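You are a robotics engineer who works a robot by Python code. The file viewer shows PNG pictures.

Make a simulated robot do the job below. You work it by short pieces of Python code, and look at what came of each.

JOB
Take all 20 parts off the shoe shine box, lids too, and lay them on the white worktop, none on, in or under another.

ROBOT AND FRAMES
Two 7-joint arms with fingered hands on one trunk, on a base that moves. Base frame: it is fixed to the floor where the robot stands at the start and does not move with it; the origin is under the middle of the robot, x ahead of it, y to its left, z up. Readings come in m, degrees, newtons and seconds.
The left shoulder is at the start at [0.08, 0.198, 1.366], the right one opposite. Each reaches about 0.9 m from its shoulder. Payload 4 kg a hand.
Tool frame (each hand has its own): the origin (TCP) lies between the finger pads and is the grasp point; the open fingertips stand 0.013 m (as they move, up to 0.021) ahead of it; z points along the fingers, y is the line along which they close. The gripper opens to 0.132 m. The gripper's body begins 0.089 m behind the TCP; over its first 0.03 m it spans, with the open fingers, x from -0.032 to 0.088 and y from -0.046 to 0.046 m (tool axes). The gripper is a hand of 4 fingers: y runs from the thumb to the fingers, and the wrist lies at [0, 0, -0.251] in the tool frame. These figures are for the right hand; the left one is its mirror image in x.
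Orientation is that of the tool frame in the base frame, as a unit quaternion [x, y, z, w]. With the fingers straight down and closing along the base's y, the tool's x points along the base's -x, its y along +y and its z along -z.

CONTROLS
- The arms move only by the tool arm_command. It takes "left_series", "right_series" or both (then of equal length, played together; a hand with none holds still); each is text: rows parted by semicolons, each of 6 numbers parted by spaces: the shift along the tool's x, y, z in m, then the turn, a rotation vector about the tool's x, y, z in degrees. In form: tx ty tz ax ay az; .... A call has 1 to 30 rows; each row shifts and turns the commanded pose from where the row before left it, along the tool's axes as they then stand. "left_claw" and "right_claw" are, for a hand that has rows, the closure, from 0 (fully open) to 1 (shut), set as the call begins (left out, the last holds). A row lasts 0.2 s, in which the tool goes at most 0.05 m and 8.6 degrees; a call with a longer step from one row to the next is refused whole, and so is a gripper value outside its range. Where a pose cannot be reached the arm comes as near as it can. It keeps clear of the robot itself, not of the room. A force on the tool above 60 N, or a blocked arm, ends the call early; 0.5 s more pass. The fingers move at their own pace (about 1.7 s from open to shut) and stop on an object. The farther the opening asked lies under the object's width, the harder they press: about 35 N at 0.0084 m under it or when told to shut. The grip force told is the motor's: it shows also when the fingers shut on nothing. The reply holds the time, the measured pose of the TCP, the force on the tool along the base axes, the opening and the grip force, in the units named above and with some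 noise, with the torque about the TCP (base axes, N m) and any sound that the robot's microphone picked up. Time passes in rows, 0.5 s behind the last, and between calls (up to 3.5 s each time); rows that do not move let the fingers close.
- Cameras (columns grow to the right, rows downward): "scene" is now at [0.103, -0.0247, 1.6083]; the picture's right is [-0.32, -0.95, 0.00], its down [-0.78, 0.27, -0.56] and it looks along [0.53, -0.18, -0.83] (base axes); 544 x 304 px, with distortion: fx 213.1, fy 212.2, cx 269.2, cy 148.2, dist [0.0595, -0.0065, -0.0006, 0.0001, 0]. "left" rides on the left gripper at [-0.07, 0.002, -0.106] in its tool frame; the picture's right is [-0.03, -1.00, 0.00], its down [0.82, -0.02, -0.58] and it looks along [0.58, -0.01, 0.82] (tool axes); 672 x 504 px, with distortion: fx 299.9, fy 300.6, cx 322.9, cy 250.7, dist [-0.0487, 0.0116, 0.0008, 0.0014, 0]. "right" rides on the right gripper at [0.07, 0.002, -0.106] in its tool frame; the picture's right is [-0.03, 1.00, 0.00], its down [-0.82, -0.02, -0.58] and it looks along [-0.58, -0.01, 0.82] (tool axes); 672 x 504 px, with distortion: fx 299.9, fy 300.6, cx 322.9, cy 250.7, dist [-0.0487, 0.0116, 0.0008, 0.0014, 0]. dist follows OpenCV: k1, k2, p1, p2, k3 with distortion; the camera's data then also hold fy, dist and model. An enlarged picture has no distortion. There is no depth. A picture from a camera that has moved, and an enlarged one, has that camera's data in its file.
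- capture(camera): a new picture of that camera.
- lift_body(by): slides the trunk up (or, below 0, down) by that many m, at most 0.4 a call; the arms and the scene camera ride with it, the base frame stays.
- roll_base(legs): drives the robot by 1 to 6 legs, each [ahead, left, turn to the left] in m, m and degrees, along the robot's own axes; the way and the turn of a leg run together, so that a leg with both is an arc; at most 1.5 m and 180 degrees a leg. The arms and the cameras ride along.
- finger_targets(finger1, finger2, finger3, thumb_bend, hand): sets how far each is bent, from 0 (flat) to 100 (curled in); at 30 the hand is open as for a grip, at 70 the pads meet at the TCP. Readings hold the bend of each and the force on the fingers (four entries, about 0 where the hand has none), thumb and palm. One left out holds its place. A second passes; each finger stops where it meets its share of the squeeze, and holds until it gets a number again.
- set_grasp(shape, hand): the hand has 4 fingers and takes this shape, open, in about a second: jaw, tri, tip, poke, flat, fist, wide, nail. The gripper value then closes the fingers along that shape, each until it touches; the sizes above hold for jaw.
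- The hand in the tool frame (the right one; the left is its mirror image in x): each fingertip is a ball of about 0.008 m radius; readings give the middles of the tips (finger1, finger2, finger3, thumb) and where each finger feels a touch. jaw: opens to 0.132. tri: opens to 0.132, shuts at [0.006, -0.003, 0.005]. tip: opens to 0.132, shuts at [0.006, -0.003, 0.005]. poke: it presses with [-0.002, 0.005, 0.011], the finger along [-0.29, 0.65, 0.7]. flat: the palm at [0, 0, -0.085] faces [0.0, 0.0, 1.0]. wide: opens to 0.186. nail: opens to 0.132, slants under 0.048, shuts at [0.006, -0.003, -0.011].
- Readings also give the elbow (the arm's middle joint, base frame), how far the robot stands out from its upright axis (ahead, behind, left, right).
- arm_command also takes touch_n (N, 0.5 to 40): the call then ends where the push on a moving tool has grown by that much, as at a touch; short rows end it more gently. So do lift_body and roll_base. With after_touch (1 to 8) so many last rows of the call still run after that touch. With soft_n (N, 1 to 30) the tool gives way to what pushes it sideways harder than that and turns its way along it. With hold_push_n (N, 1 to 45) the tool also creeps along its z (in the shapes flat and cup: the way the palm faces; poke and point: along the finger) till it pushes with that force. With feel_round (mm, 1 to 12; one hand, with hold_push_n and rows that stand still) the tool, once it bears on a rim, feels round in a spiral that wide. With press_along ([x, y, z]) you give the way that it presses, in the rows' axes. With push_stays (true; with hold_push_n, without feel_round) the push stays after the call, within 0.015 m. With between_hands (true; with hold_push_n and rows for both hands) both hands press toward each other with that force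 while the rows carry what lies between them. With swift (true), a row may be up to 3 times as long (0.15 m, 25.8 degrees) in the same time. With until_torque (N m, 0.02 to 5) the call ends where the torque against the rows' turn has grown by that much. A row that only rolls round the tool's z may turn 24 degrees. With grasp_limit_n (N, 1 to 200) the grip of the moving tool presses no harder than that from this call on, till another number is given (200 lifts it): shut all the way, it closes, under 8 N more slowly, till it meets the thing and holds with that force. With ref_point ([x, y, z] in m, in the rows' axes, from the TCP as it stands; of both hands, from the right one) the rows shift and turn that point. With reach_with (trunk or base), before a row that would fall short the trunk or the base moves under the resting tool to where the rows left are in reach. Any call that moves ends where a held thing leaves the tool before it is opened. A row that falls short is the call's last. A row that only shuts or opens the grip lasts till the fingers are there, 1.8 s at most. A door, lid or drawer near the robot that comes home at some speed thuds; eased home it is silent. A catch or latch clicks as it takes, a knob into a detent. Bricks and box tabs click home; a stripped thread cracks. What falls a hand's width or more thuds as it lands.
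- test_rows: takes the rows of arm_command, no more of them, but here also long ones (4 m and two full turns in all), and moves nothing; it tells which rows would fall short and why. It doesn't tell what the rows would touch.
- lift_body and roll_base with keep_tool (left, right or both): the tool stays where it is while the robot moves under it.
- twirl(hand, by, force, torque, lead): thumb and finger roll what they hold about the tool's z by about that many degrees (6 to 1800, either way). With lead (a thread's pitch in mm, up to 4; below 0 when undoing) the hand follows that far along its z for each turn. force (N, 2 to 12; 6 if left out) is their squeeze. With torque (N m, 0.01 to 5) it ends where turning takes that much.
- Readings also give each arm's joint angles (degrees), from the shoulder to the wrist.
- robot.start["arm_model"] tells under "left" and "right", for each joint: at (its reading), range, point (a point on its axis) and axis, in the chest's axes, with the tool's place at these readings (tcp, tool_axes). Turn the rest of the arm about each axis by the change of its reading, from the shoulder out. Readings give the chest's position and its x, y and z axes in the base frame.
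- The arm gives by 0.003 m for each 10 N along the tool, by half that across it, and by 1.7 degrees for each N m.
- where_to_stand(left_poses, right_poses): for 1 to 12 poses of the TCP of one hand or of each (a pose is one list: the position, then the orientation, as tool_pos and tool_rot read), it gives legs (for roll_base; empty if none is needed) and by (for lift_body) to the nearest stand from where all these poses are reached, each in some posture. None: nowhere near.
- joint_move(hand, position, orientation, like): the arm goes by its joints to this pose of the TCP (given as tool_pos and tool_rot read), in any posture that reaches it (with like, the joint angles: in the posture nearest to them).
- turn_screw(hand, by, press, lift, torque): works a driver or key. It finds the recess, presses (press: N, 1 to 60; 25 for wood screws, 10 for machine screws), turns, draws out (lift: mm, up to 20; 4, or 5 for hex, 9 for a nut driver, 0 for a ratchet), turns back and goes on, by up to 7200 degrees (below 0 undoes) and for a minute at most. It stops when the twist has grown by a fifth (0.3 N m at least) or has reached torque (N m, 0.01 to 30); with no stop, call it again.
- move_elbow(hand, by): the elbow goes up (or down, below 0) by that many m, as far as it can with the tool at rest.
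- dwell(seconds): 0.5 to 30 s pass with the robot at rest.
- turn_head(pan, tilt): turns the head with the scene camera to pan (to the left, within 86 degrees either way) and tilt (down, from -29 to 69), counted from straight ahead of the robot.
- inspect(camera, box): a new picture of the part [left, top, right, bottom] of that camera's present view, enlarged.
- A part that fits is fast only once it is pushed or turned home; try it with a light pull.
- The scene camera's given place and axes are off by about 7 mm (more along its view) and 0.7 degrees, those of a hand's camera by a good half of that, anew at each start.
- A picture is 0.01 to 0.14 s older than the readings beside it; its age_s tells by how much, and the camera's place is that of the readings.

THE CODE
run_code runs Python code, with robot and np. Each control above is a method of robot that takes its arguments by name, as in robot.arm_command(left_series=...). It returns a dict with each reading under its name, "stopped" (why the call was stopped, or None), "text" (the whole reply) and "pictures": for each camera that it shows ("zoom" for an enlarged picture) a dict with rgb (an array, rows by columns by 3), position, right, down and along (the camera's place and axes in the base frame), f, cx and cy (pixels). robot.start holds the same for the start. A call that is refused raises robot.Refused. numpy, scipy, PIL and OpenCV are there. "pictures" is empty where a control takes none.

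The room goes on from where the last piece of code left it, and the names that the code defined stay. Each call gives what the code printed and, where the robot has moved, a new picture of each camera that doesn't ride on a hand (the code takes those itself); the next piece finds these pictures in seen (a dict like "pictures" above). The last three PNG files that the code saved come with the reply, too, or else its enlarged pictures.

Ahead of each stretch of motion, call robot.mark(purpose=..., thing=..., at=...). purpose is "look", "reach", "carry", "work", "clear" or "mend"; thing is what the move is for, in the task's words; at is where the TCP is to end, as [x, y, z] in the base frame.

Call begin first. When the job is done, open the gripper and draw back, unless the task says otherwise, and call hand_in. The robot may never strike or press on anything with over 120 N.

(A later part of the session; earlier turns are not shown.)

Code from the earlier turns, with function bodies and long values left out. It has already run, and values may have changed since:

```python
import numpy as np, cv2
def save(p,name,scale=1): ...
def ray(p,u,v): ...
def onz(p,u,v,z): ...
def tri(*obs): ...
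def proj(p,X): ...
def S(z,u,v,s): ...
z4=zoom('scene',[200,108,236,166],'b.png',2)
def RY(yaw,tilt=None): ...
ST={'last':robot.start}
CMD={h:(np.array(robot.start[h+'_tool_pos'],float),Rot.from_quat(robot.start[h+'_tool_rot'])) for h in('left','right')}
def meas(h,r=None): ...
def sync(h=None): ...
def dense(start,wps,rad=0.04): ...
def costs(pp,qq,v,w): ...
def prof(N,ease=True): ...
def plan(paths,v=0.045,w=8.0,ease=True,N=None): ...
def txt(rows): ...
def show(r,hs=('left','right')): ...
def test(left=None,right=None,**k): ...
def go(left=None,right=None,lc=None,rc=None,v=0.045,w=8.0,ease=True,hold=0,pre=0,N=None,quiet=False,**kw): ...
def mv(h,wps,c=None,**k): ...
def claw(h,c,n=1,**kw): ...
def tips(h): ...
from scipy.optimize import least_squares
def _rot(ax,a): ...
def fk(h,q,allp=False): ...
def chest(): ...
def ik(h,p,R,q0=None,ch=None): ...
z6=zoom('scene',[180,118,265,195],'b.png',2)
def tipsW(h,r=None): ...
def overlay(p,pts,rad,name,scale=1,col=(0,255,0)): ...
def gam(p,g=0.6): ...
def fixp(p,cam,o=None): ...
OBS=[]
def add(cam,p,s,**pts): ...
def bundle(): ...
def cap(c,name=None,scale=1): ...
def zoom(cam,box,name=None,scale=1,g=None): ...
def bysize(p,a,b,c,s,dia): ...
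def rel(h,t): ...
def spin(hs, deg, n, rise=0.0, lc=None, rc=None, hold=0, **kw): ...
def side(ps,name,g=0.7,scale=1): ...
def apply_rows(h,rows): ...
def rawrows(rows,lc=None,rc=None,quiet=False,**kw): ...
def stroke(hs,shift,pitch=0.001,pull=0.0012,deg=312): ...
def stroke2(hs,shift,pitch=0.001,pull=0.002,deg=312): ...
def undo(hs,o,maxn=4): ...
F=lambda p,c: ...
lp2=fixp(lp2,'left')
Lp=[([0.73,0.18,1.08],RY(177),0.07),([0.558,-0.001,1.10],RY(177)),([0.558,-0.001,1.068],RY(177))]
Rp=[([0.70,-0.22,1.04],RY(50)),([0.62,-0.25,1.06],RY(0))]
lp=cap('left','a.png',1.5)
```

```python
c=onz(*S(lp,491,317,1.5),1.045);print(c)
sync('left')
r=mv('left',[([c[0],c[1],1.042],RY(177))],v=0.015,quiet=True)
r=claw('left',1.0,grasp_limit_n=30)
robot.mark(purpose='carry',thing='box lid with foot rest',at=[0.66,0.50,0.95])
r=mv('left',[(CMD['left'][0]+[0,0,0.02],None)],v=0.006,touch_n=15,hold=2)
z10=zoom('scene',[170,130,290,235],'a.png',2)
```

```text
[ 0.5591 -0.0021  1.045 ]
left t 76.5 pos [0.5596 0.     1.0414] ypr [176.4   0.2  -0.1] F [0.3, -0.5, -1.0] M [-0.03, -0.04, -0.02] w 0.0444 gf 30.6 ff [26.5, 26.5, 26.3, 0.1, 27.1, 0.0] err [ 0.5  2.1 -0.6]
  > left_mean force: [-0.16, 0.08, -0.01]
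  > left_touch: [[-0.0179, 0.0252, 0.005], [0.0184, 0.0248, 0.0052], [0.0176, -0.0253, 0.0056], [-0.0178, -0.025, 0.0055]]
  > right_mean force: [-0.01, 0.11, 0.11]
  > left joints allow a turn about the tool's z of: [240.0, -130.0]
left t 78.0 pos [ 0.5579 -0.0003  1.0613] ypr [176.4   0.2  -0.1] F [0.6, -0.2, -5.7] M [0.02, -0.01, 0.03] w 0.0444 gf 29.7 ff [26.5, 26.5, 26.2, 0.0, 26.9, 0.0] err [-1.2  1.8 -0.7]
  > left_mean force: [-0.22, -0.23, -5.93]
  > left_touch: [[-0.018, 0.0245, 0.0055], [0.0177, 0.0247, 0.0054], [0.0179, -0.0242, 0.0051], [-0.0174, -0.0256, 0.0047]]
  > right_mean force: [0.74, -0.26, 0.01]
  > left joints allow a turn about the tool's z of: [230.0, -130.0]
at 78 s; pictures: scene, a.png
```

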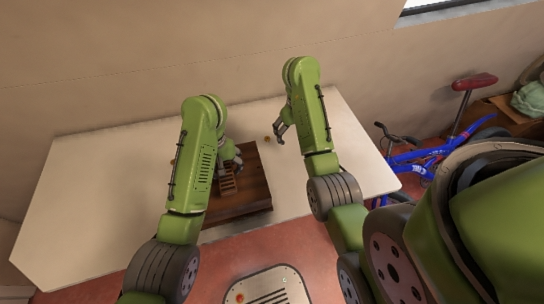

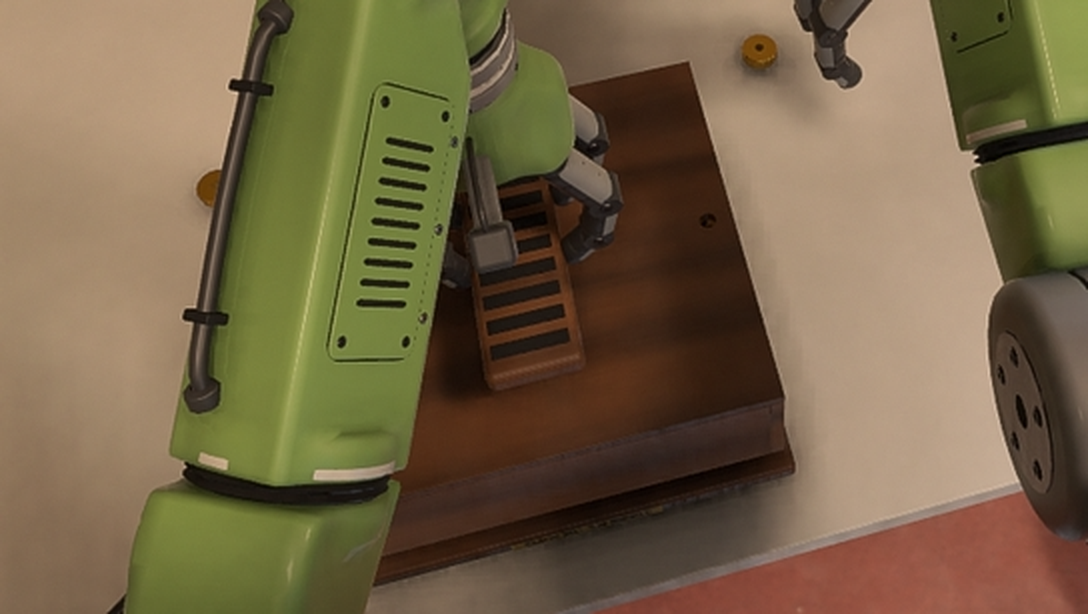

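```python
p0=CMD['left'][0].copy();print(p0,ST['last']['trunk travel left (down, up)'],ST['last']['left_joint angles'])
for dx in (0,0.02,0.04,0.06):
    print(dx,[(z,round(ik('left',[p0[0]+dx,p0[1],z],RY(177))[1],1)) for z in (1.11,1.12,1.13,1.14,1.15,1.16,1.17)])
test(left=[([p0[0],p0[1],1.16],None)],v=0.01,ease=False)
rp=cap('right','a.png',1.5)
```

```text
[ 0.5591 -0.0021  1.062 ] [-0.837, 0.003] [-27.6, -9.8, 69.0, 57.7, 110.4, 158.7, 44.8]
0 [(1.11, np.float64(0.0)), (1.12, np.float64(0.0)), (1.13, np.float64(0.0)), (1.14, np.float64(1.6)), (1.15, np.float64(8.4)), (1.16, np.float64(15.1)), (1.17, np.float64(21.6))]
0.02 [(1.11, np.float64(0.0)), (1.12, np.float64(0.0)), (1.13, np.float64(0.0)), (1.14, np.float64(0.0)), (1.15, np.float64(0.0)), (1.16, np.float64(2.4)), (1.17, np.float64(8.5))]
0.04 [(1.11, np.float64(0.0)), (1.12, np.float64(0.0)), (1.13, np.float64(0.0)), (1.14, np.float64(0.0)), (1.15, np.float64(0.0)), (1.16, np.float64(0.0)), (1.17, np.float64(0.0))]
0.06 [(1.11, np.float64(0.0)), (1.12, np.float64(0.0)), (1.13, np.float64(0.0)), (1.14, np.float64(0.0)), (1.15, np.float64(0.0)), (1.16, np.float64(0.0)), (1.17, np.float64(0.0))]
rows 10 left hand would fall short: row 9, 10 (row 9: joint 3, 6 at its end (1 is at the shoulder); short by 0.007 m and 0.0 degrees; no clear posture reaches the last pose from here; it does with the base 0.0 m ahead and 0.1 to the left; it does with the tool turned by [10.0, -11.0, 0.0] degrees about the base axes; with reach_with the robot looks for a place from which the rows are in reach)
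left fingertips at the last pose, as now bent (base frame): [[0.539, -0.028, 1.154], [0.575, -0.03, 1.154], [0.579, 0.029, 1.154], [0.543, 0.031, 1.154]]
at 78 s; pictures: scene, a.png
```

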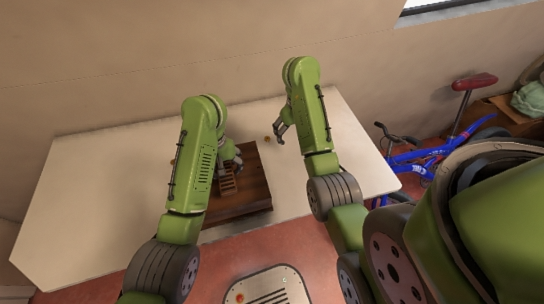

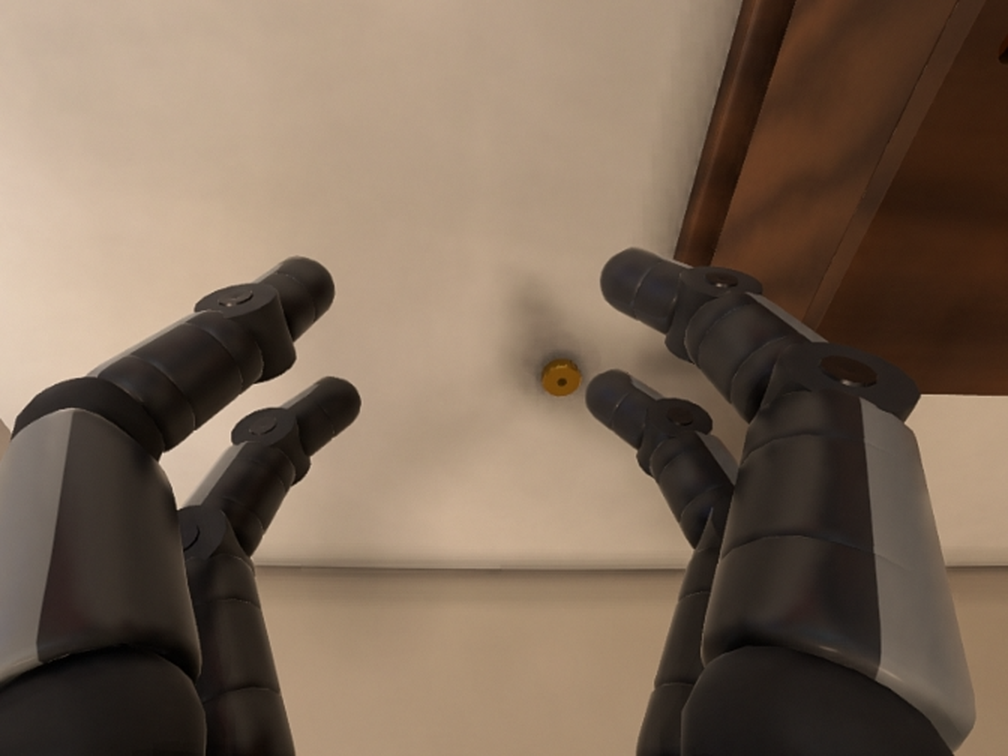

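```python
Rh=CMD['left'][1]
r=mv('left',[([p0[0],p0[1],1.135],None,0.01),([p0[0]+0.06,p0[1]-0.003,1.162],None)],v=0.012,touch_n=6,hold=2)
z10=zoom('scene',[160,120,300,240],'a.png',2)
rp=cap('right','b.png',1.5)
Lp=[([0.685,0.06,1.162],None),([0.69,0.28,1.155],None),([0.70,0.515,1.10],None),([0.70,0.515,1.042],None)]
test(Lp)
```

```text
left t 84.3 pos [ 0.6194 -0.0023  1.1622] ypr [176.4   0.2  -0.1] F [0.2, 0.1, -5.2] M [-0.01, 0.0, 0.0] w 0.0444 gf 29.8 ff [26.4, 26.6, 26.2, 0.0, 26.9, 0.0] err [0.3 2.8 0.2]
  > left_mean force: [0.28, 0.18, -5.87]
  > left_touch: [[-0.0179, 0.0253, 0.0043], [0.0181, 0.0248, 0.0056], [0.0179, -0.0251, 0.0057], [-0.0182, -0.0245, 0.0059]]
  > right_mean force: [-0.1, -0.29, 0.13]
  > left joints allow a turn about the tool's z of: [220.0, -130.0]
rows 15 every row is in reach
left fingertips at the last pose, as now bent (base frame): [[0.682, 0.489, 1.035], [0.718, 0.486, 1.035], [0.722, 0.545, 1.035], [0.686, 0.547, 1.035]]
at 84 s; pictures: scene, a.png, b.png
```

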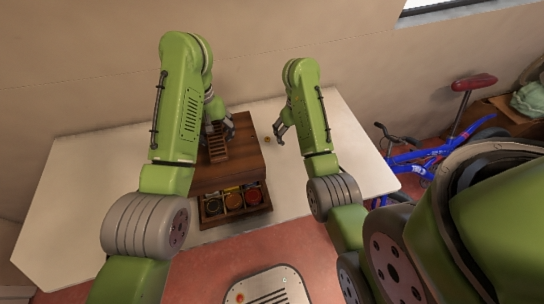

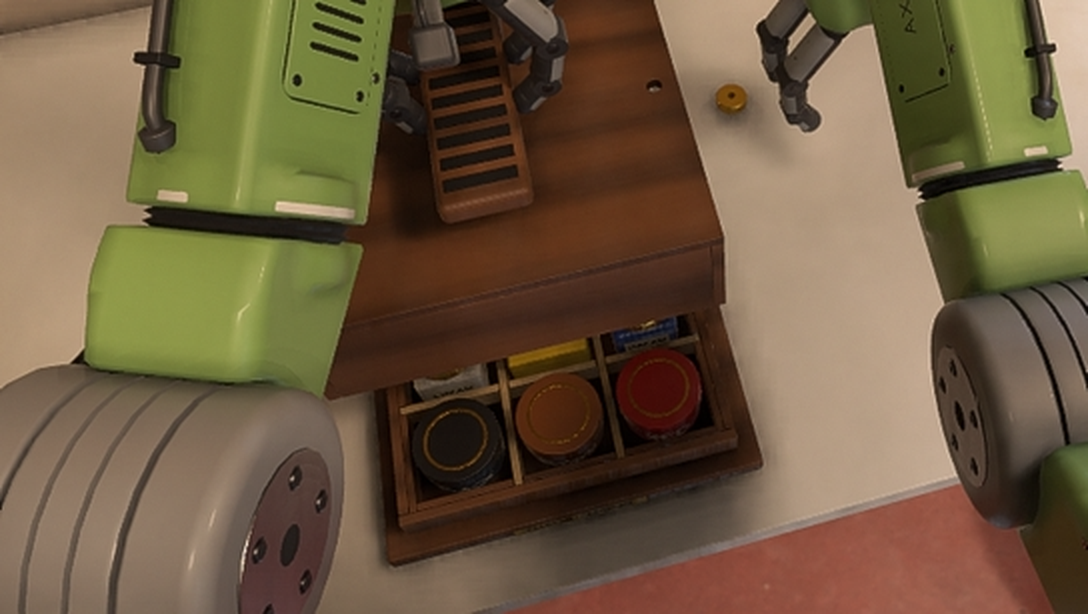

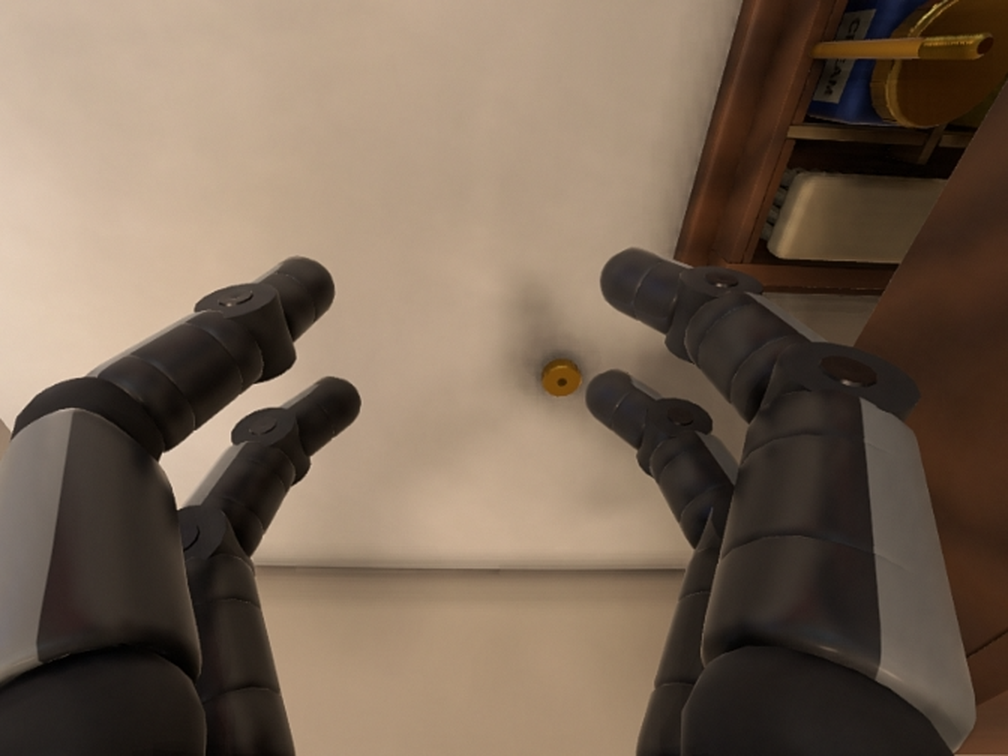

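```python
robot.mark(purpose='carry',thing='box lid with foot rest',at=[0.70,0.515,1.03])
Lp=[([0.685,0.06,1.162],None),([0.69,0.29,1.158],None),([0.70,0.515,1.11],None),([0.70,0.515,1.04],None)]
r=go(Lp,v=0.04,quiet=True)
r=mv('left',[([0.70,0.515,1.022],None)],v=0.004,touch_n=5,ease=False)
z10=zoom('scene',[185,150,280,232],'a.png',2)
z11=zoom('scene',[10,110,200,290],'b.png',1.5)
```

```text
STOPPED: stopped in row 5 (left hand): the force on the tool changed by as much as was asked; the commanded pose now lies on the row's line, as far along as the tool got
left t 90.7 pos [0.7031 0.516  1.0273] ypr [176.4   0.1  -0. ] F [0.3, 0.7, -4.1] M [0.03, -0.02, 0.01] w 0.0444 gf 29.8 ff [27.0, 26.7, 26.4, 0.1, 27.6, 0.0] err [3.1 1.  5.3]
  > left_touch: [[-0.0182, 0.0253, 0.0043], [0.018, 0.024, 0.005], [0.0186, -0.0253, 0.005], [-0.0182, -0.0252, 0.0048]]
  > left joints allow a turn about the tool's z of: [190.0, -150.0]
  > stopped in row 5 (left hand): the force on the tool changed by as much as was asked; the commanded pose now lies on the row's line, as far along as the tool got
at 91 s; pictures: scene, a.png, b.png
```

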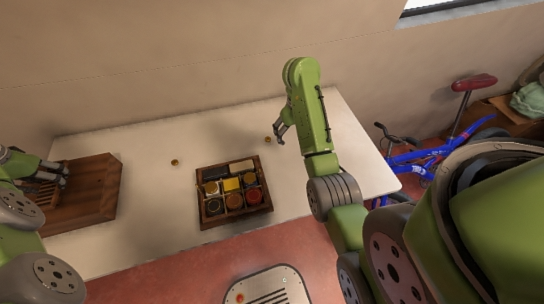

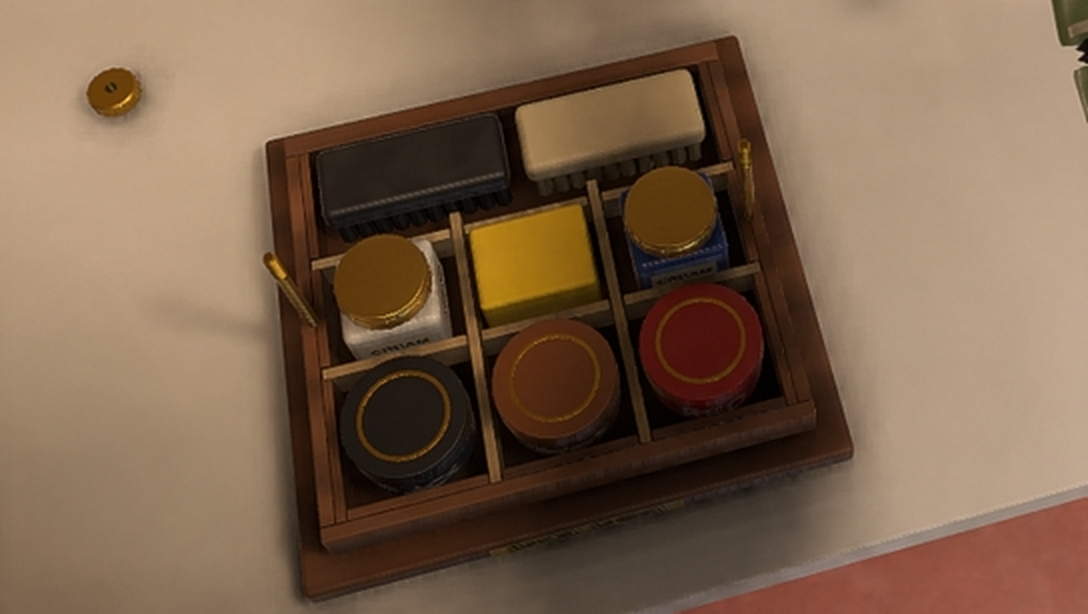

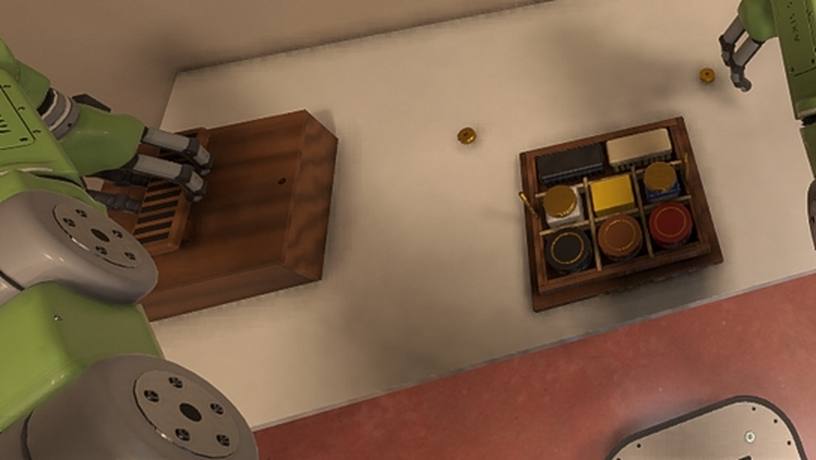

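```python
za=zoom('scene',[194,185,244,228],'a.png',2.2,0.6)
zb=zoom('scene',[228,175,278,220],'b.png',2.2,0.6)
zc=zoom('scene',[194,153,268,195],'c.png',2.2,0.6)
```

```text
at 91 s; pictures: a.png, b.png, c.png
```

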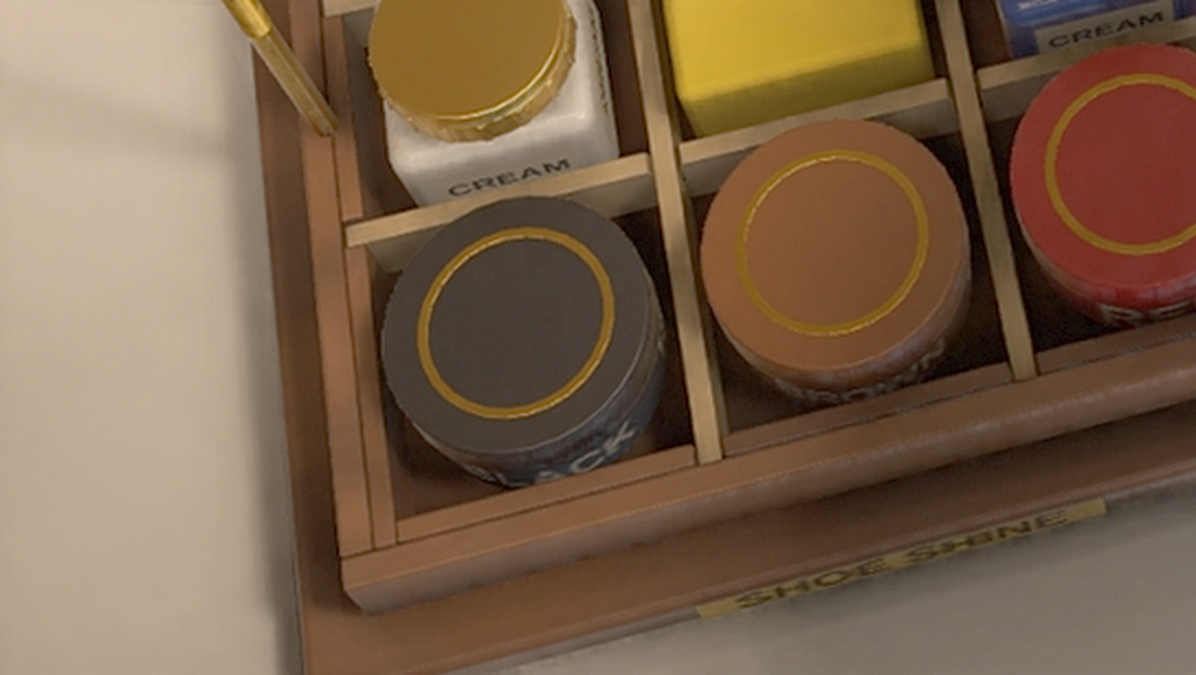

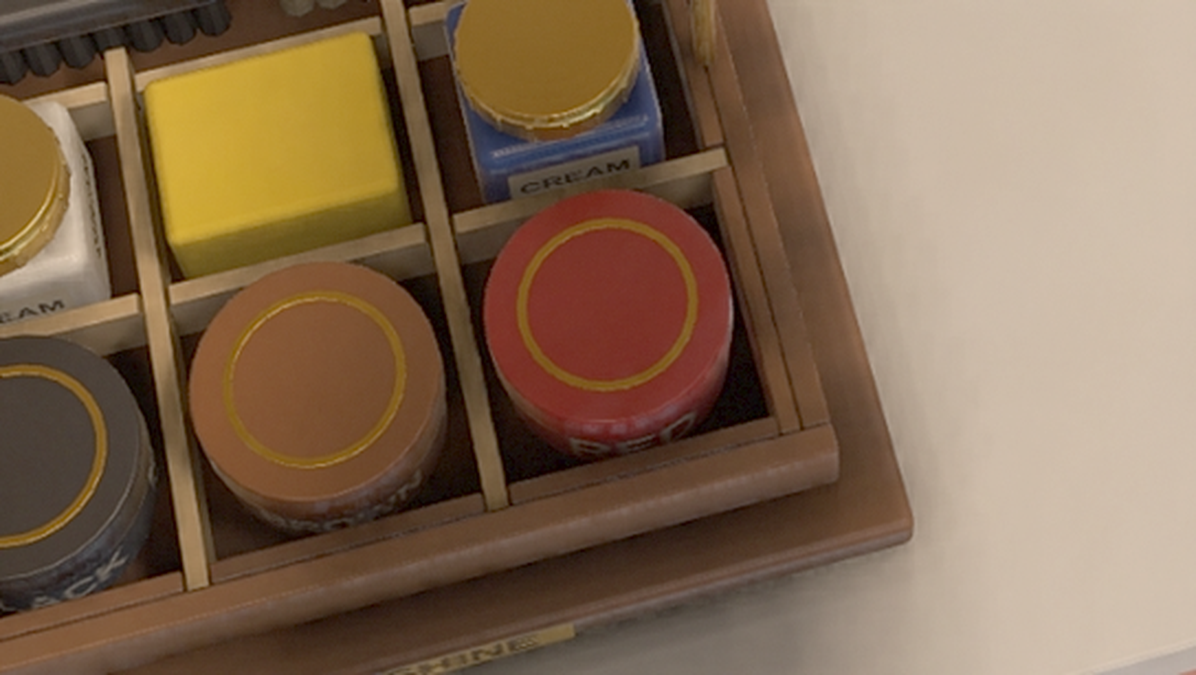

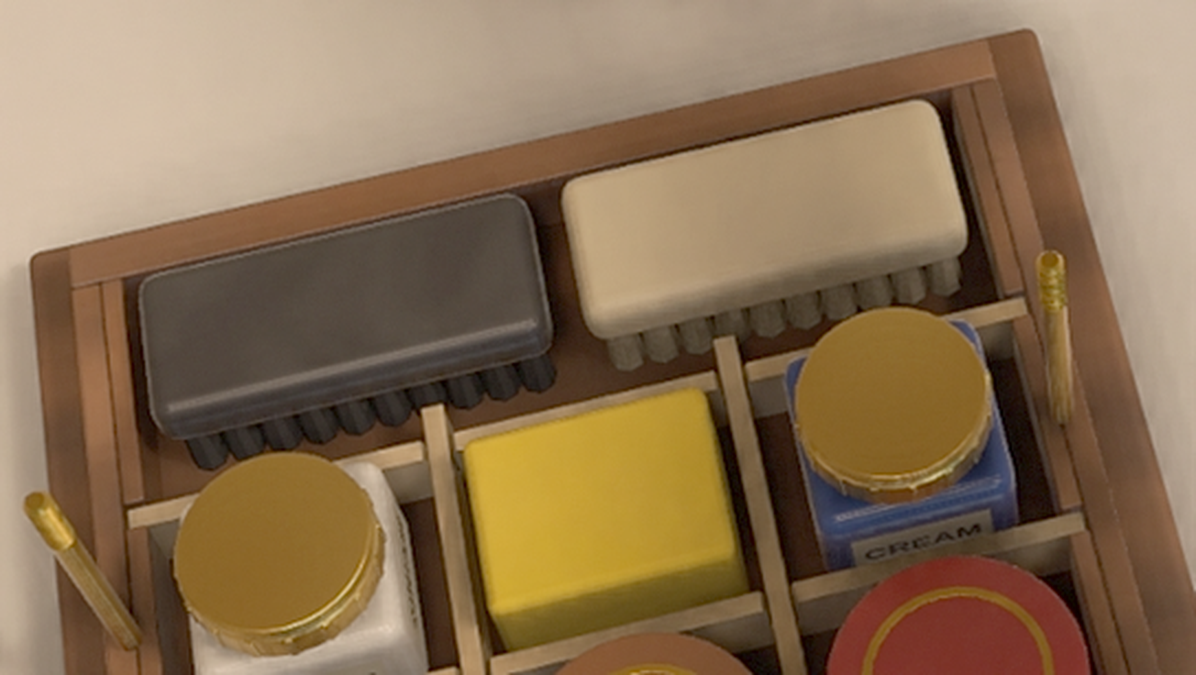

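```python
rp=cap('right');save(gam(rp,0.7),'a.png',1.5)
zd=zoom('right',[440,0,672,210],'b.png',2,0.6)
```

```text
at 91 s; pictures: a.png, b.png
```

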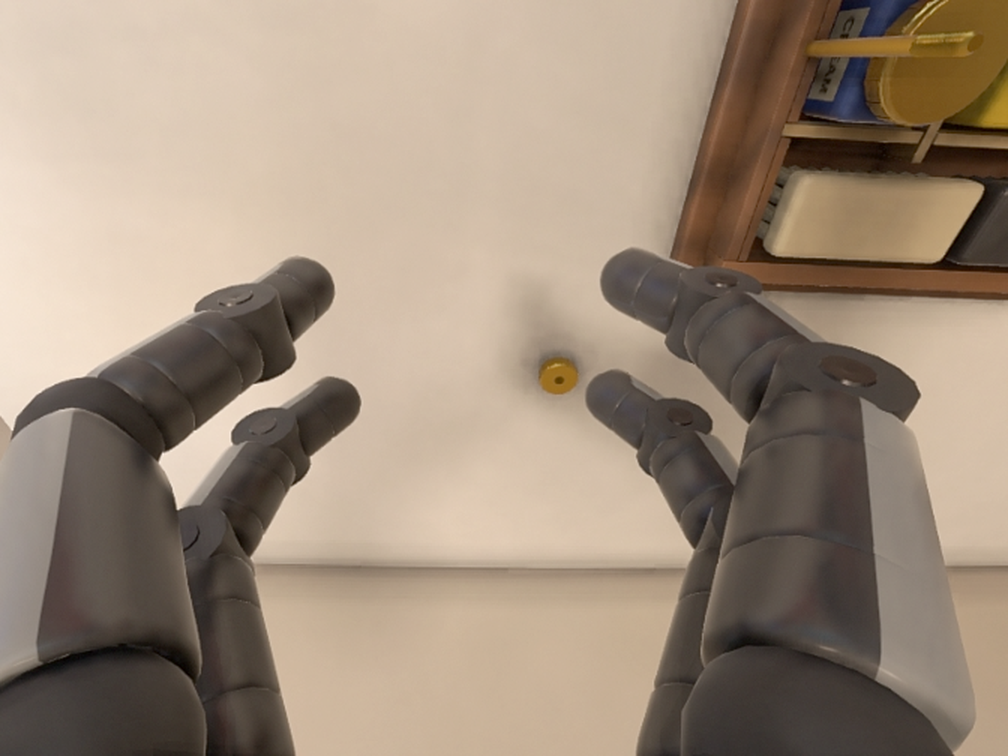

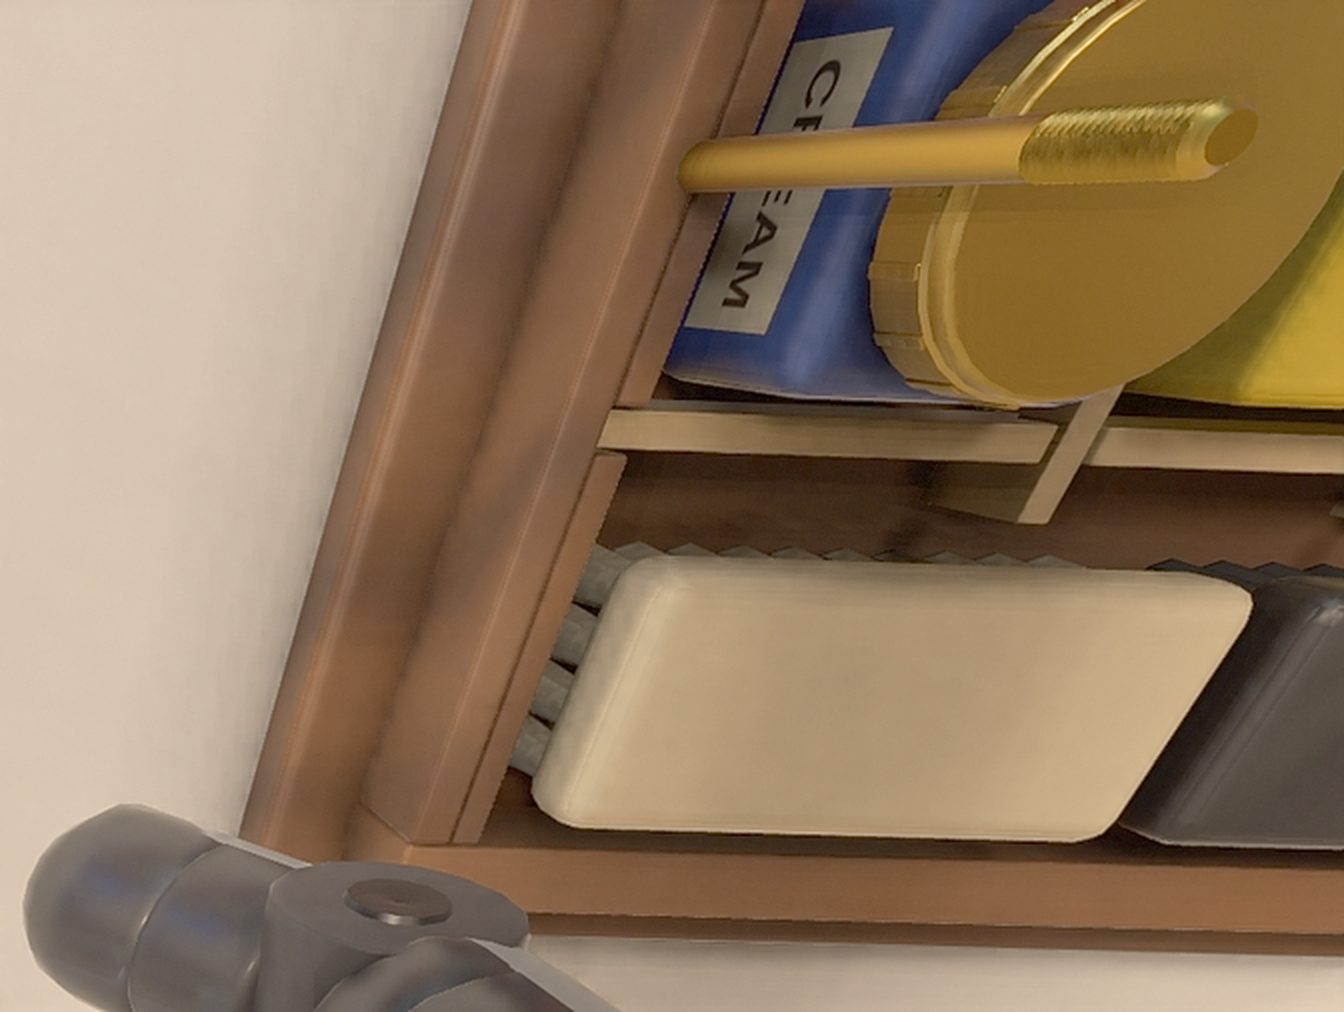

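```python
print('rod',tri(S(zd,1232,138,2),S(zc,1050,260,2.2)))
print('ydiv end back',tri(S(zd,597,447,2),S(zc,1021,297,2.2)),'front',tri(S(zd,611,410,2),S(zc,1026,315,2.2)))
print('xdiv end',tri(S(zd,1048,522,2),S(zc,714,339,2.2)),tri(S(zd,1020,523,2),S(zc,734,336,2.2)))
print('wall',tri(S(zd,415,845,2),S(zc,997,77,2.2)))
def circ(P):
    P=np.array(P)[:,:2];A=np.c_[2*P,np.ones(len(P))];b=(P**2).sum(1);s=np.linalg.lstsq(A,b,rcond=None)[0];r=np.sqrt(s[2]+s[0]**2+s[1]**2)
    return s[:2],r,np.abs(np.linalg.norm(P-s[:2],axis=1)-r).max()
def circz(p,pts,s,z): return circ([onz(*S(p,u,v,s),z) for u,v in pts])
capA=[(897,307),(797,410),(990,385),(880,479),(830,335),(965,335)]
capB=[(1040,400),(950,280),(1010,125),(1200,325),(1320,205),(1140,0)]
for z in (0.97,0.975,0.98,0.985): print(z,circz(zc,capA,2.2,z),circz(zd,capB,2,z))
for z in (0.945,0.95,0.955): print('brush',z,[onz(*S(zc,u,v,2.2),z)[:2] for u,v in((567,183),(928,102))],[onz(*S(zd,u,v,2),z)[:2] for u,v in((1095,838),(570,826))])
```

```text
rod (array([ 0.5518, -0.1083,  1.0116]), [0.0001, 0.0001])
ydiv end back (array([ 0.5846, -0.1087,  0.9342]), [0.0002, 0.0002]) front (array([ 0.5797, -0.1084,  0.9341]), [0.0001, 0.0001])
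xdiv end (array([ 0.5967, -0.0365,  0.9341]), [0.0002, 0.0002]) (array([ 0.5963, -0.0411,  0.9342]), [0.0002, 0.0002])
wall (array([ 0.6435, -0.1201,  0.9375]), [0.0001, 0.0001])
0.97 (array([ 0.5524, -0.0707]), np.float64(0.02123048124638313), np.float64(0.0004581766967497493)) (array([ 0.5557, -0.077 ]), np.float64(0.01993039760520728), np.float64(0.0008848691535843223))
0.975 (array([ 0.5499, -0.0704]), np.float64(0.02107747899457106), np.float64(0.00045487474304312797)) (array([ 0.5557, -0.0813]), np.float64(0.019411019712078214), np.float64(0.0008618098305361623))
0.98 (array([ 0.5474, -0.0701]), np.float64(0.020924476742767515), np.float64(0.00045157278932836387)) (array([ 0.5557, -0.0857]), np.float64(0.018891641818958624), np.float64(0.0008387505074951909))
0.985 (array([ 0.545 , -0.0698]), np.float64(0.020771474490957873), np.float64(0.0004482708356192827)) (array([ 0.5557, -0.0901]), np.float64(0.018372263925835384), np.float64(0.0008156911844568841))
brush 0.945 [array([ 0.6427, -0.0128]), array([ 0.6373, -0.1012])] [array([ 0.6426, -0.0126]), array([ 0.6381, -0.0998])]
brush 0.95 [array([ 0.6397, -0.0129]), array([ 0.6344, -0.1007])] [array([ 0.6406, -0.018 ]), array([ 0.6362, -0.1031])]
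brush 0.955 [array([ 0.6367, -0.013 ]), array([ 0.6314, -0.1002])] [array([ 0.6386, -0.0233]), array([ 0.6343, -0.1065])]
at 91 s; pictures: none, as the robot has not moved
```

```python
BC=np.array([0.5581,-0.0011]);BY=-3.1
ex=np.array([np.cos(np.radians(BY)),np.sin(np.radians(BY))]);ey=np.array([-ex[1],ex[0]])
def toB(p): d=np.array(p)[:2]-BC; return np.array([d@ex,d@ey])
def fromB(a,b,z): return np.r_[BC+a*ex+b*ey,z]
def pb(n,p,s,pts,z): print(n,[toB(onz(*S(p,u,v,s),z)) for u,v in pts])
pb('ydiv rear',zc,2.2,[(129,511),(131,528),(1021,297),(1026,315)],0.934)
pb('ydiv front',za,2.2,[(345,227),(349,247)],0.934);pb('ydiv front',zb,2.2,[(722,148),(727,165)],0.934)
pb('xdiv left',zc,2.2,[(422,408),(443,404)],0.934);pb('xdiv left',za,2.2,[(698,464),(722,459)],0.934)
pb('xdiv right',zc,2.2,[(714,339),(734,336)],0.934);pb('xdiv right',zb,2.2,[(488,511),(510,506)],0.934)
pb('inner corners',za,2.2,[(398,522)],0.934);pb('inner corners',zb,2.2,[(775,420)],0.934);pb('rear wall inner',zc,2.2,[(72,288),(997,77)],0.9375)
pb('light brush',zc,2.2,[(560,182),(932,97),(968,232),(588,322)],0.944)
pb('black brush',zc,2.2,[(137,280),(523,192),(551,322),(153,412)],0.944)
for z in (0.94,0.945,0.95): pb('sponge %g'%z,zb,2.2,[(143,85),(370,30),(400,184),(168,243)],z)
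rings={'black':(za,[(418,340),(522,227),(615,305),(510,420),(450,255),(592,372)]),'brown':(za,[(737,255),(840,149),(929,230),(828,337),(765,180),(905,295)]),'red':(zb,[(517,305),(610,219),(698,300),(607,391),(545,240),(672,365)])}
for n,(p,pts) in rings.items():
    for z in (0.945,0.95,0.955): c,r_,e=circz(p,pts,2.2,z);print(n,z,toB(c),round(r_,4),round(e,4))
c,r_,e=circz(zb,[(485,310),(610,190),(733,305),(520,225),(700,230),(605,422)],2.2,0.95);print('red lid',toB(c),r_,e)
c,r_,e=circz(zc,capA,2.2,0.963);print('blue cap',toB(c),r_)
c,r_,e=circz(zc,[(280,452),(174,555),(378,535),(262,632),(205,485),(350,475)],2.2,0.963);print('white cap',toB(c),r_,e)
print('rods',toB([0.5518,-0.1083]),toB(onz(*S(zc,37,501,2.2),1.0116)))
```

```text
ydiv rear [array([0.0325, 0.1044]), array([0.0281, 0.1044]), array([ 0.0325, -0.1059]), array([ 0.0275, -0.106 ])]
ydiv front [array([-0.0245,  0.1053]), array([-0.0294,  0.1049])]
ydiv front [array([-0.0249, -0.106 ]), array([-0.0295, -0.1061])]
xdiv left [array([0.0408, 0.036 ]), array([0.0406, 0.0311])]
xdiv left [array([-0.0979,  0.0372]), array([-0.0982,  0.0321])]
xdiv right [array([ 0.0407, -0.0332]), array([ 0.0402, -0.0379])]
xdiv right [array([-0.0979, -0.0322]), array([-0.0981, -0.0373])]
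inner corners [array([-0.0933,  0.1009])]
inner corners [array([-0.0945, -0.1012])]
rear wall inner [array([0.0919, 0.1112]), array([ 0.0915, -0.1143])]
light brush [array([ 0.0864, -0.0055]), array([ 0.0862, -0.097 ]), array([ 0.0475, -0.097 ]), array([ 0.0475, -0.0057])]
black brush [array([0.0862, 0.0949]), array([0.086 , 0.0035]), array([0.0497, 0.0026]), array([0.0507, 0.0947])]
sponge 0.94 [array([0.0259, 0.0277]), array([ 0.026 , -0.0289]), array([-0.0162, -0.0282]), array([-0.0166,  0.028 ])]
sponge 0.945 [array([0.0234, 0.0272]), array([ 0.0235, -0.029 ]), array([-0.0185, -0.0283]), array([-0.0189,  0.0275])]
sponge 0.95 [array([0.0208, 0.0267]), array([ 0.0209, -0.0291]), array([-0.0208, -0.0285]), array([-0.0211,  0.027 ])]
black 0.945 [-0.0603  0.0694] 0.0215 0.0006
black 0.95 [-0.0623  0.0686] 0.0213 0.0006
black 0.955 [-0.0642  0.0679] 0.0212 0.0006
brown 0.945 [-0.0606 -0.0002] 0.0212 0.0004
brown 0.95 [-0.0626 -0.0005] 0.0211 0.0004
brown 0.955 [-0.0646 -0.0008] 0.0209 0.0004
red 0.945 [-0.0607 -0.0695] 0.0214 0.0006
red 0.95 [-0.0627 -0.0693] 0.0212 0.0006
red 0.955 [-0.0647 -0.0691] 0.0211 0.0006
red lid [-0.0628 -0.0693] 0.02853631716318188 0.0006850149627976553
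blue cap [ 0.0015 -0.0701] 0.021444684398909092
white cap [0.002  0.0683] 0.02162170042517875 0.000727399444732605
rods [-0.0005 -0.1074] [-0.0004  0.1066]
at 91 s; pictures: none, as the robot has not moved
```

```python
robot.mark(purpose='clear',thing='box lid with foot rest',at=[0.70,0.515,1.075])
sync('left')
r=mv('left',[(CMD['left'][0]+[0,0,-0.001],None)],c=0.47,hold=1,quiet=True)
JW=fromB(0.0018,0.0683,0.963);JB=fromB(0.0015,-0.0701,0.963)
robot.mark(purpose='reach',thing='caps of both cream jars',at=[float(JW[0]),float(JW[1]),0.965])
Lp=[(CMD['left'][0]+[0,0,0.06],None,0.025),([0.60,0.22,1.075],RY(100)),([JW[0],JW[1],1.06],RY(62)),([JW[0],JW[1],1.015],RY(57))]
Rp=[([0.58,-0.16,1.065],RY(-80)),([JB[0],JB[1],1.06],RY(-118)),([JB[0],JB[1],1.015],RY(-123))]
test(Lp,Rp)
```

```text
rows 18 every row is in reach
left fingertips at the last pose, as now bent (base frame): [[0.539, 0.105, 1.01], [0.519, 0.075, 1.01], [0.592, 0.029, 1.01], [0.611, 0.059, 1.01]]
right fingertips at the last pose, as now bent (base frame): [[0.599, -0.079, 1.013], [0.579, -0.109, 1.012], [0.509, -0.064, 1.012], [0.53, -0.033, 1.012]]
at 92 s; pictures: scene
```

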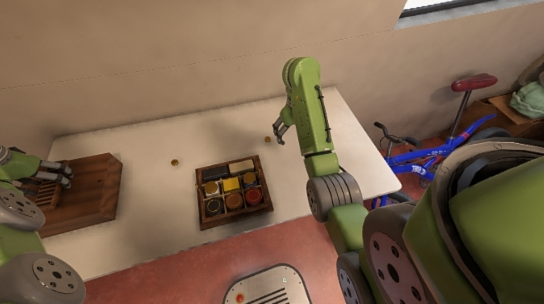

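```python
r=go(Lp,Rp,rc=0.5)
lp=cap('left');rp=cap('right');save(gam(lp,0.65),'a.png',1.8);save(gam(rp,0.65),'b.png',1.8)
```

```text
left t 97.2 pos [0.565  0.0675 1.0172] ypr [57.5  0.4  0.1] F [0.7, -1.0, -0.2] M [-0.01, -0.02, 0.0] w 0.0693 gf 0.1 ff [0.0, 0.1, 0.1, 0.0, 0.0, 0.1] err [1.4 0.5 2.2]
right t 97.2 pos [ 0.5555 -0.073   1.0181] ypr [-122.9    0.3   -0.2] F [-0.4, 0.4, 0.2] M [0.0, -0.01, -0.01] w 0.0669 gf 0.0 ff [0.0, 0.0, 0.0, 0.0, 0.0, 0.1] err [-0.3 -1.8  3.1]
  > left joints allow a turn about the tool's z of: [110.0, -260.0]
  > right joints allow a turn about the tool's z of: [10.0, -360.0]
at 97 s; pictures: scene, a.png, b.png
```

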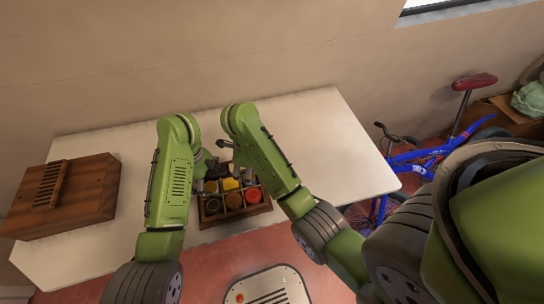

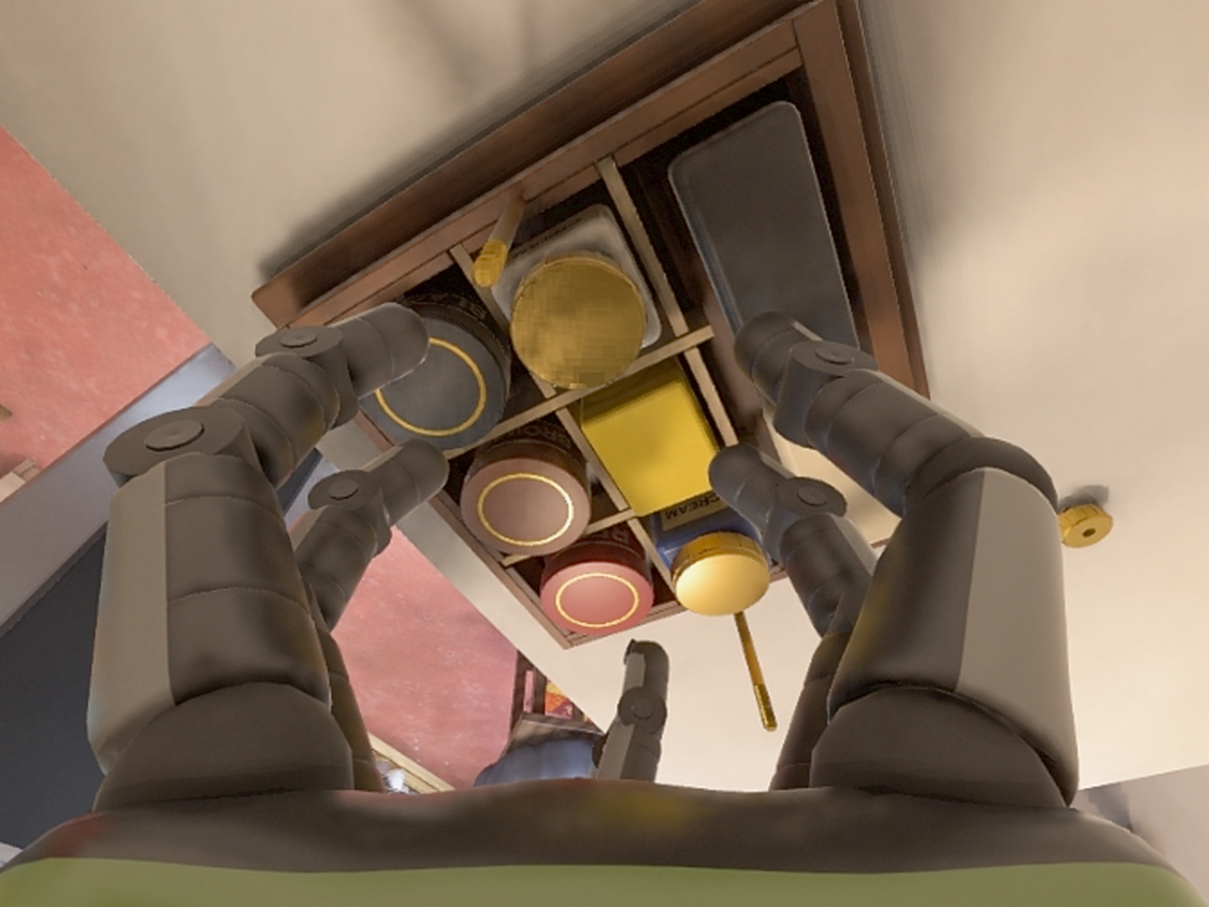

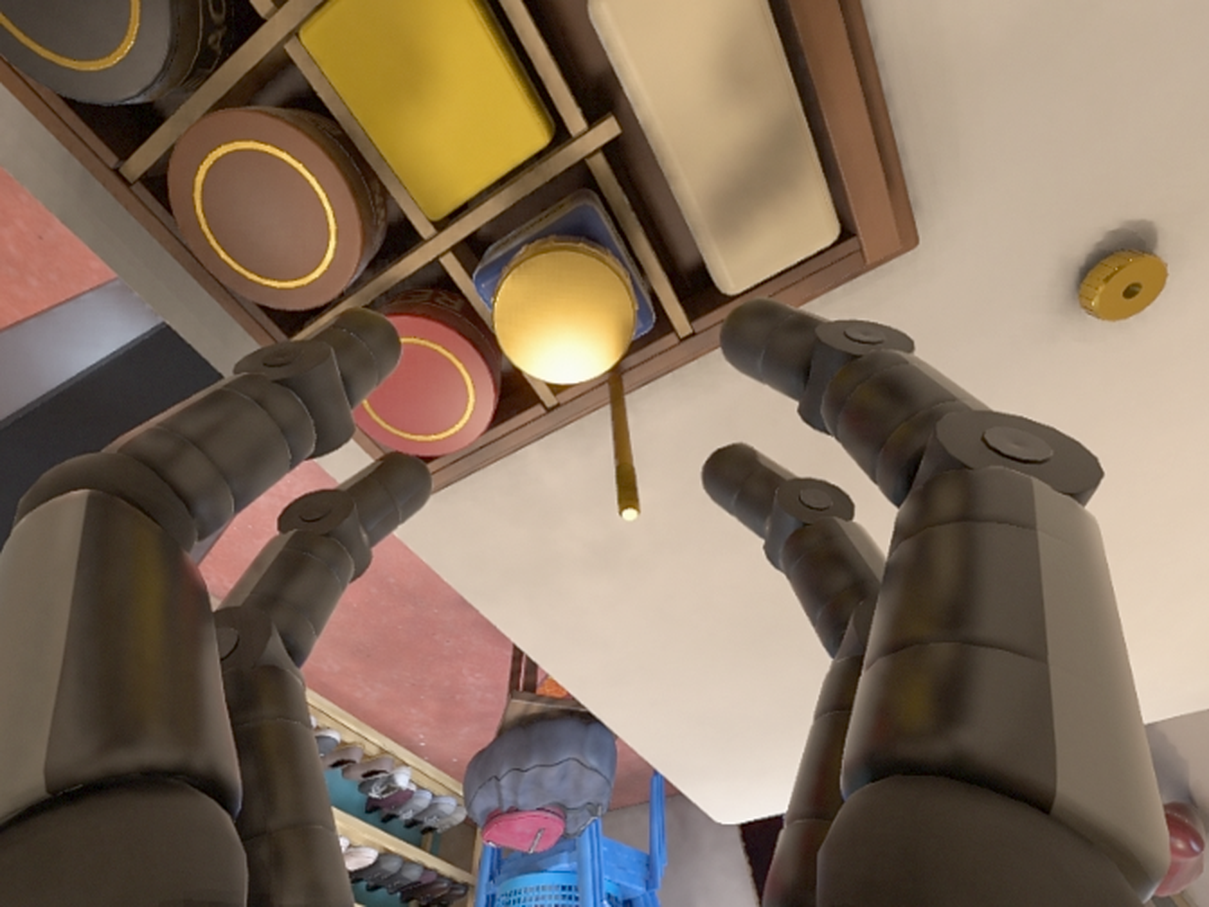

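```python
zl=zoom('left',[255,100,385,230],'a.png',1.6,0.65);zr=zoom('right',[250,95,380,225],'b.png',1.6,0.65)
zs=zoom('scene',[175,115,285,200],'c.png',2,0.7)
def ringfit(views):
    def f(x):
        res=[]
        for p,s,pts in views:
            for u,v in pts: res.append(np.linalg.norm(onz(*S(p,u,v,s),x[2])[:2]-x[:2])-x[3])
        return res
    p,s,pts=views[0];c,r_,e=circz(p,pts,s,0.95)
    o=least_squares(f,[c[0],c[1],0.95,r_],x_scale=0.001);return o.x,toB(o.x),np.abs(o.fun).max()
print('brown',ringfit([(za,2.2,rings['brown'][1]),(rp,1.8,[(197,195),(250,144),(333,232),(282,285),(305,175),(222,257)]),(lp,1.8,[(478,507),(523,475),(571,513),(528,544)])]))
print('red',ringfit([(zb,2.2,rings['red'][1]),(rp,1.8,[(412,340),(471,395),(422,437),(452,357)]),(lp,1.8,[(557,600),(596,574),(636,600),(597,626)])]))
print('brush corner',tri(S(zc,588,322,2.2),S(rp,587,0,1.8)),tri(S(zc,930,99,2.2),S(rp,840,238,1.8)),tri(S(zc,139,279,2.2),S(lp,793,101,1.8)))
print('sponge',tri(S(zb,400,184,2.2),S(rp,433,221,1.8),S(lp,638,516,1.8)),tri(S(zb,370,31,2.2),S(rp,553,135,1.8)))
print('wall corner',tri(S(zc,997,77,2.2),S(rp,866,264,1.8)),tri(S(zc,72,288,2.2),S(lp,793,20,1.8)))
print('liner corner',tri(S(zc,953,88,2.2),S(rp,858,236,1.8)),tri(S(zc,122,279,2.2),S(lp,803,66,1.8)))
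dl=[([JW[0],JW[1],0.964],RY(57)),([JW[0],JW[1],0.964],RY(87)),([JW[0],JW[1],0.964],RY(87)),([JW[0],JW[1],0.964],RY(119))]
dr=[([JB[0],JB[1],0.964],RY(-123)),([JB[0],JB[1],0.964],RY(-123)),([JB[0],JB[1],0.964],RY(-93)),([JB[0],JB[1],0.964],RY(-61))]
test(dl,dr)
```

```text
brown (array([0.4962, 0.0032, 0.9468, 0.0206]), array([-0.062 ,  0.0009]), np.float64(0.0016635466584353567))
red (array([ 0.4926, -0.0662,  0.946 ,  0.0206]), array([-0.0618, -0.0685]), np.float64(0.001602788604131114))
brush corner (array([ 0.6055, -0.0088,  0.9435]), [0.0006, 0.0006]) (array([ 0.6394, -0.1019,  0.9419]), [0.0005, 0.0005]) (array([0.649 , 0.0892, 0.9434]), [0.0009, 0.0009])
sponge (array([ 0.5374, -0.0269,  0.9449]), [0.0016, 0.0009, 0.0009]) (array([ 0.5807, -0.0297,  0.9429]), [0.0016, 0.0016])
wall corner (array([ 0.6471, -0.1207,  0.9301]), [0.0007, 0.0007]) (array([0.6582, 0.1063, 0.9329]), [0.0006, 0.0006])
liner corner (array([ 0.6473, -0.1095,  0.9308]), [0.0004, 0.0004]) (array([0.6569, 0.0944, 0.933 ]), [0.0005, 0.0005])
rows 11 every row is in reach
left fingertips at the last pose, as now bent (base frame): [[0.519, 0.061, 0.959], [0.536, 0.03, 0.959], [0.611, 0.072, 0.959], [0.594, 0.104, 0.959]]
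right fingertips at the last pose, as now bent (base frame): [[0.582, -0.036, 0.962], [0.599, -0.068, 0.961], [0.526, -0.108, 0.961], [0.51, -0.075, 0.961]]
at 97 s; pictures: scene, a.png, b.png, c.png
```

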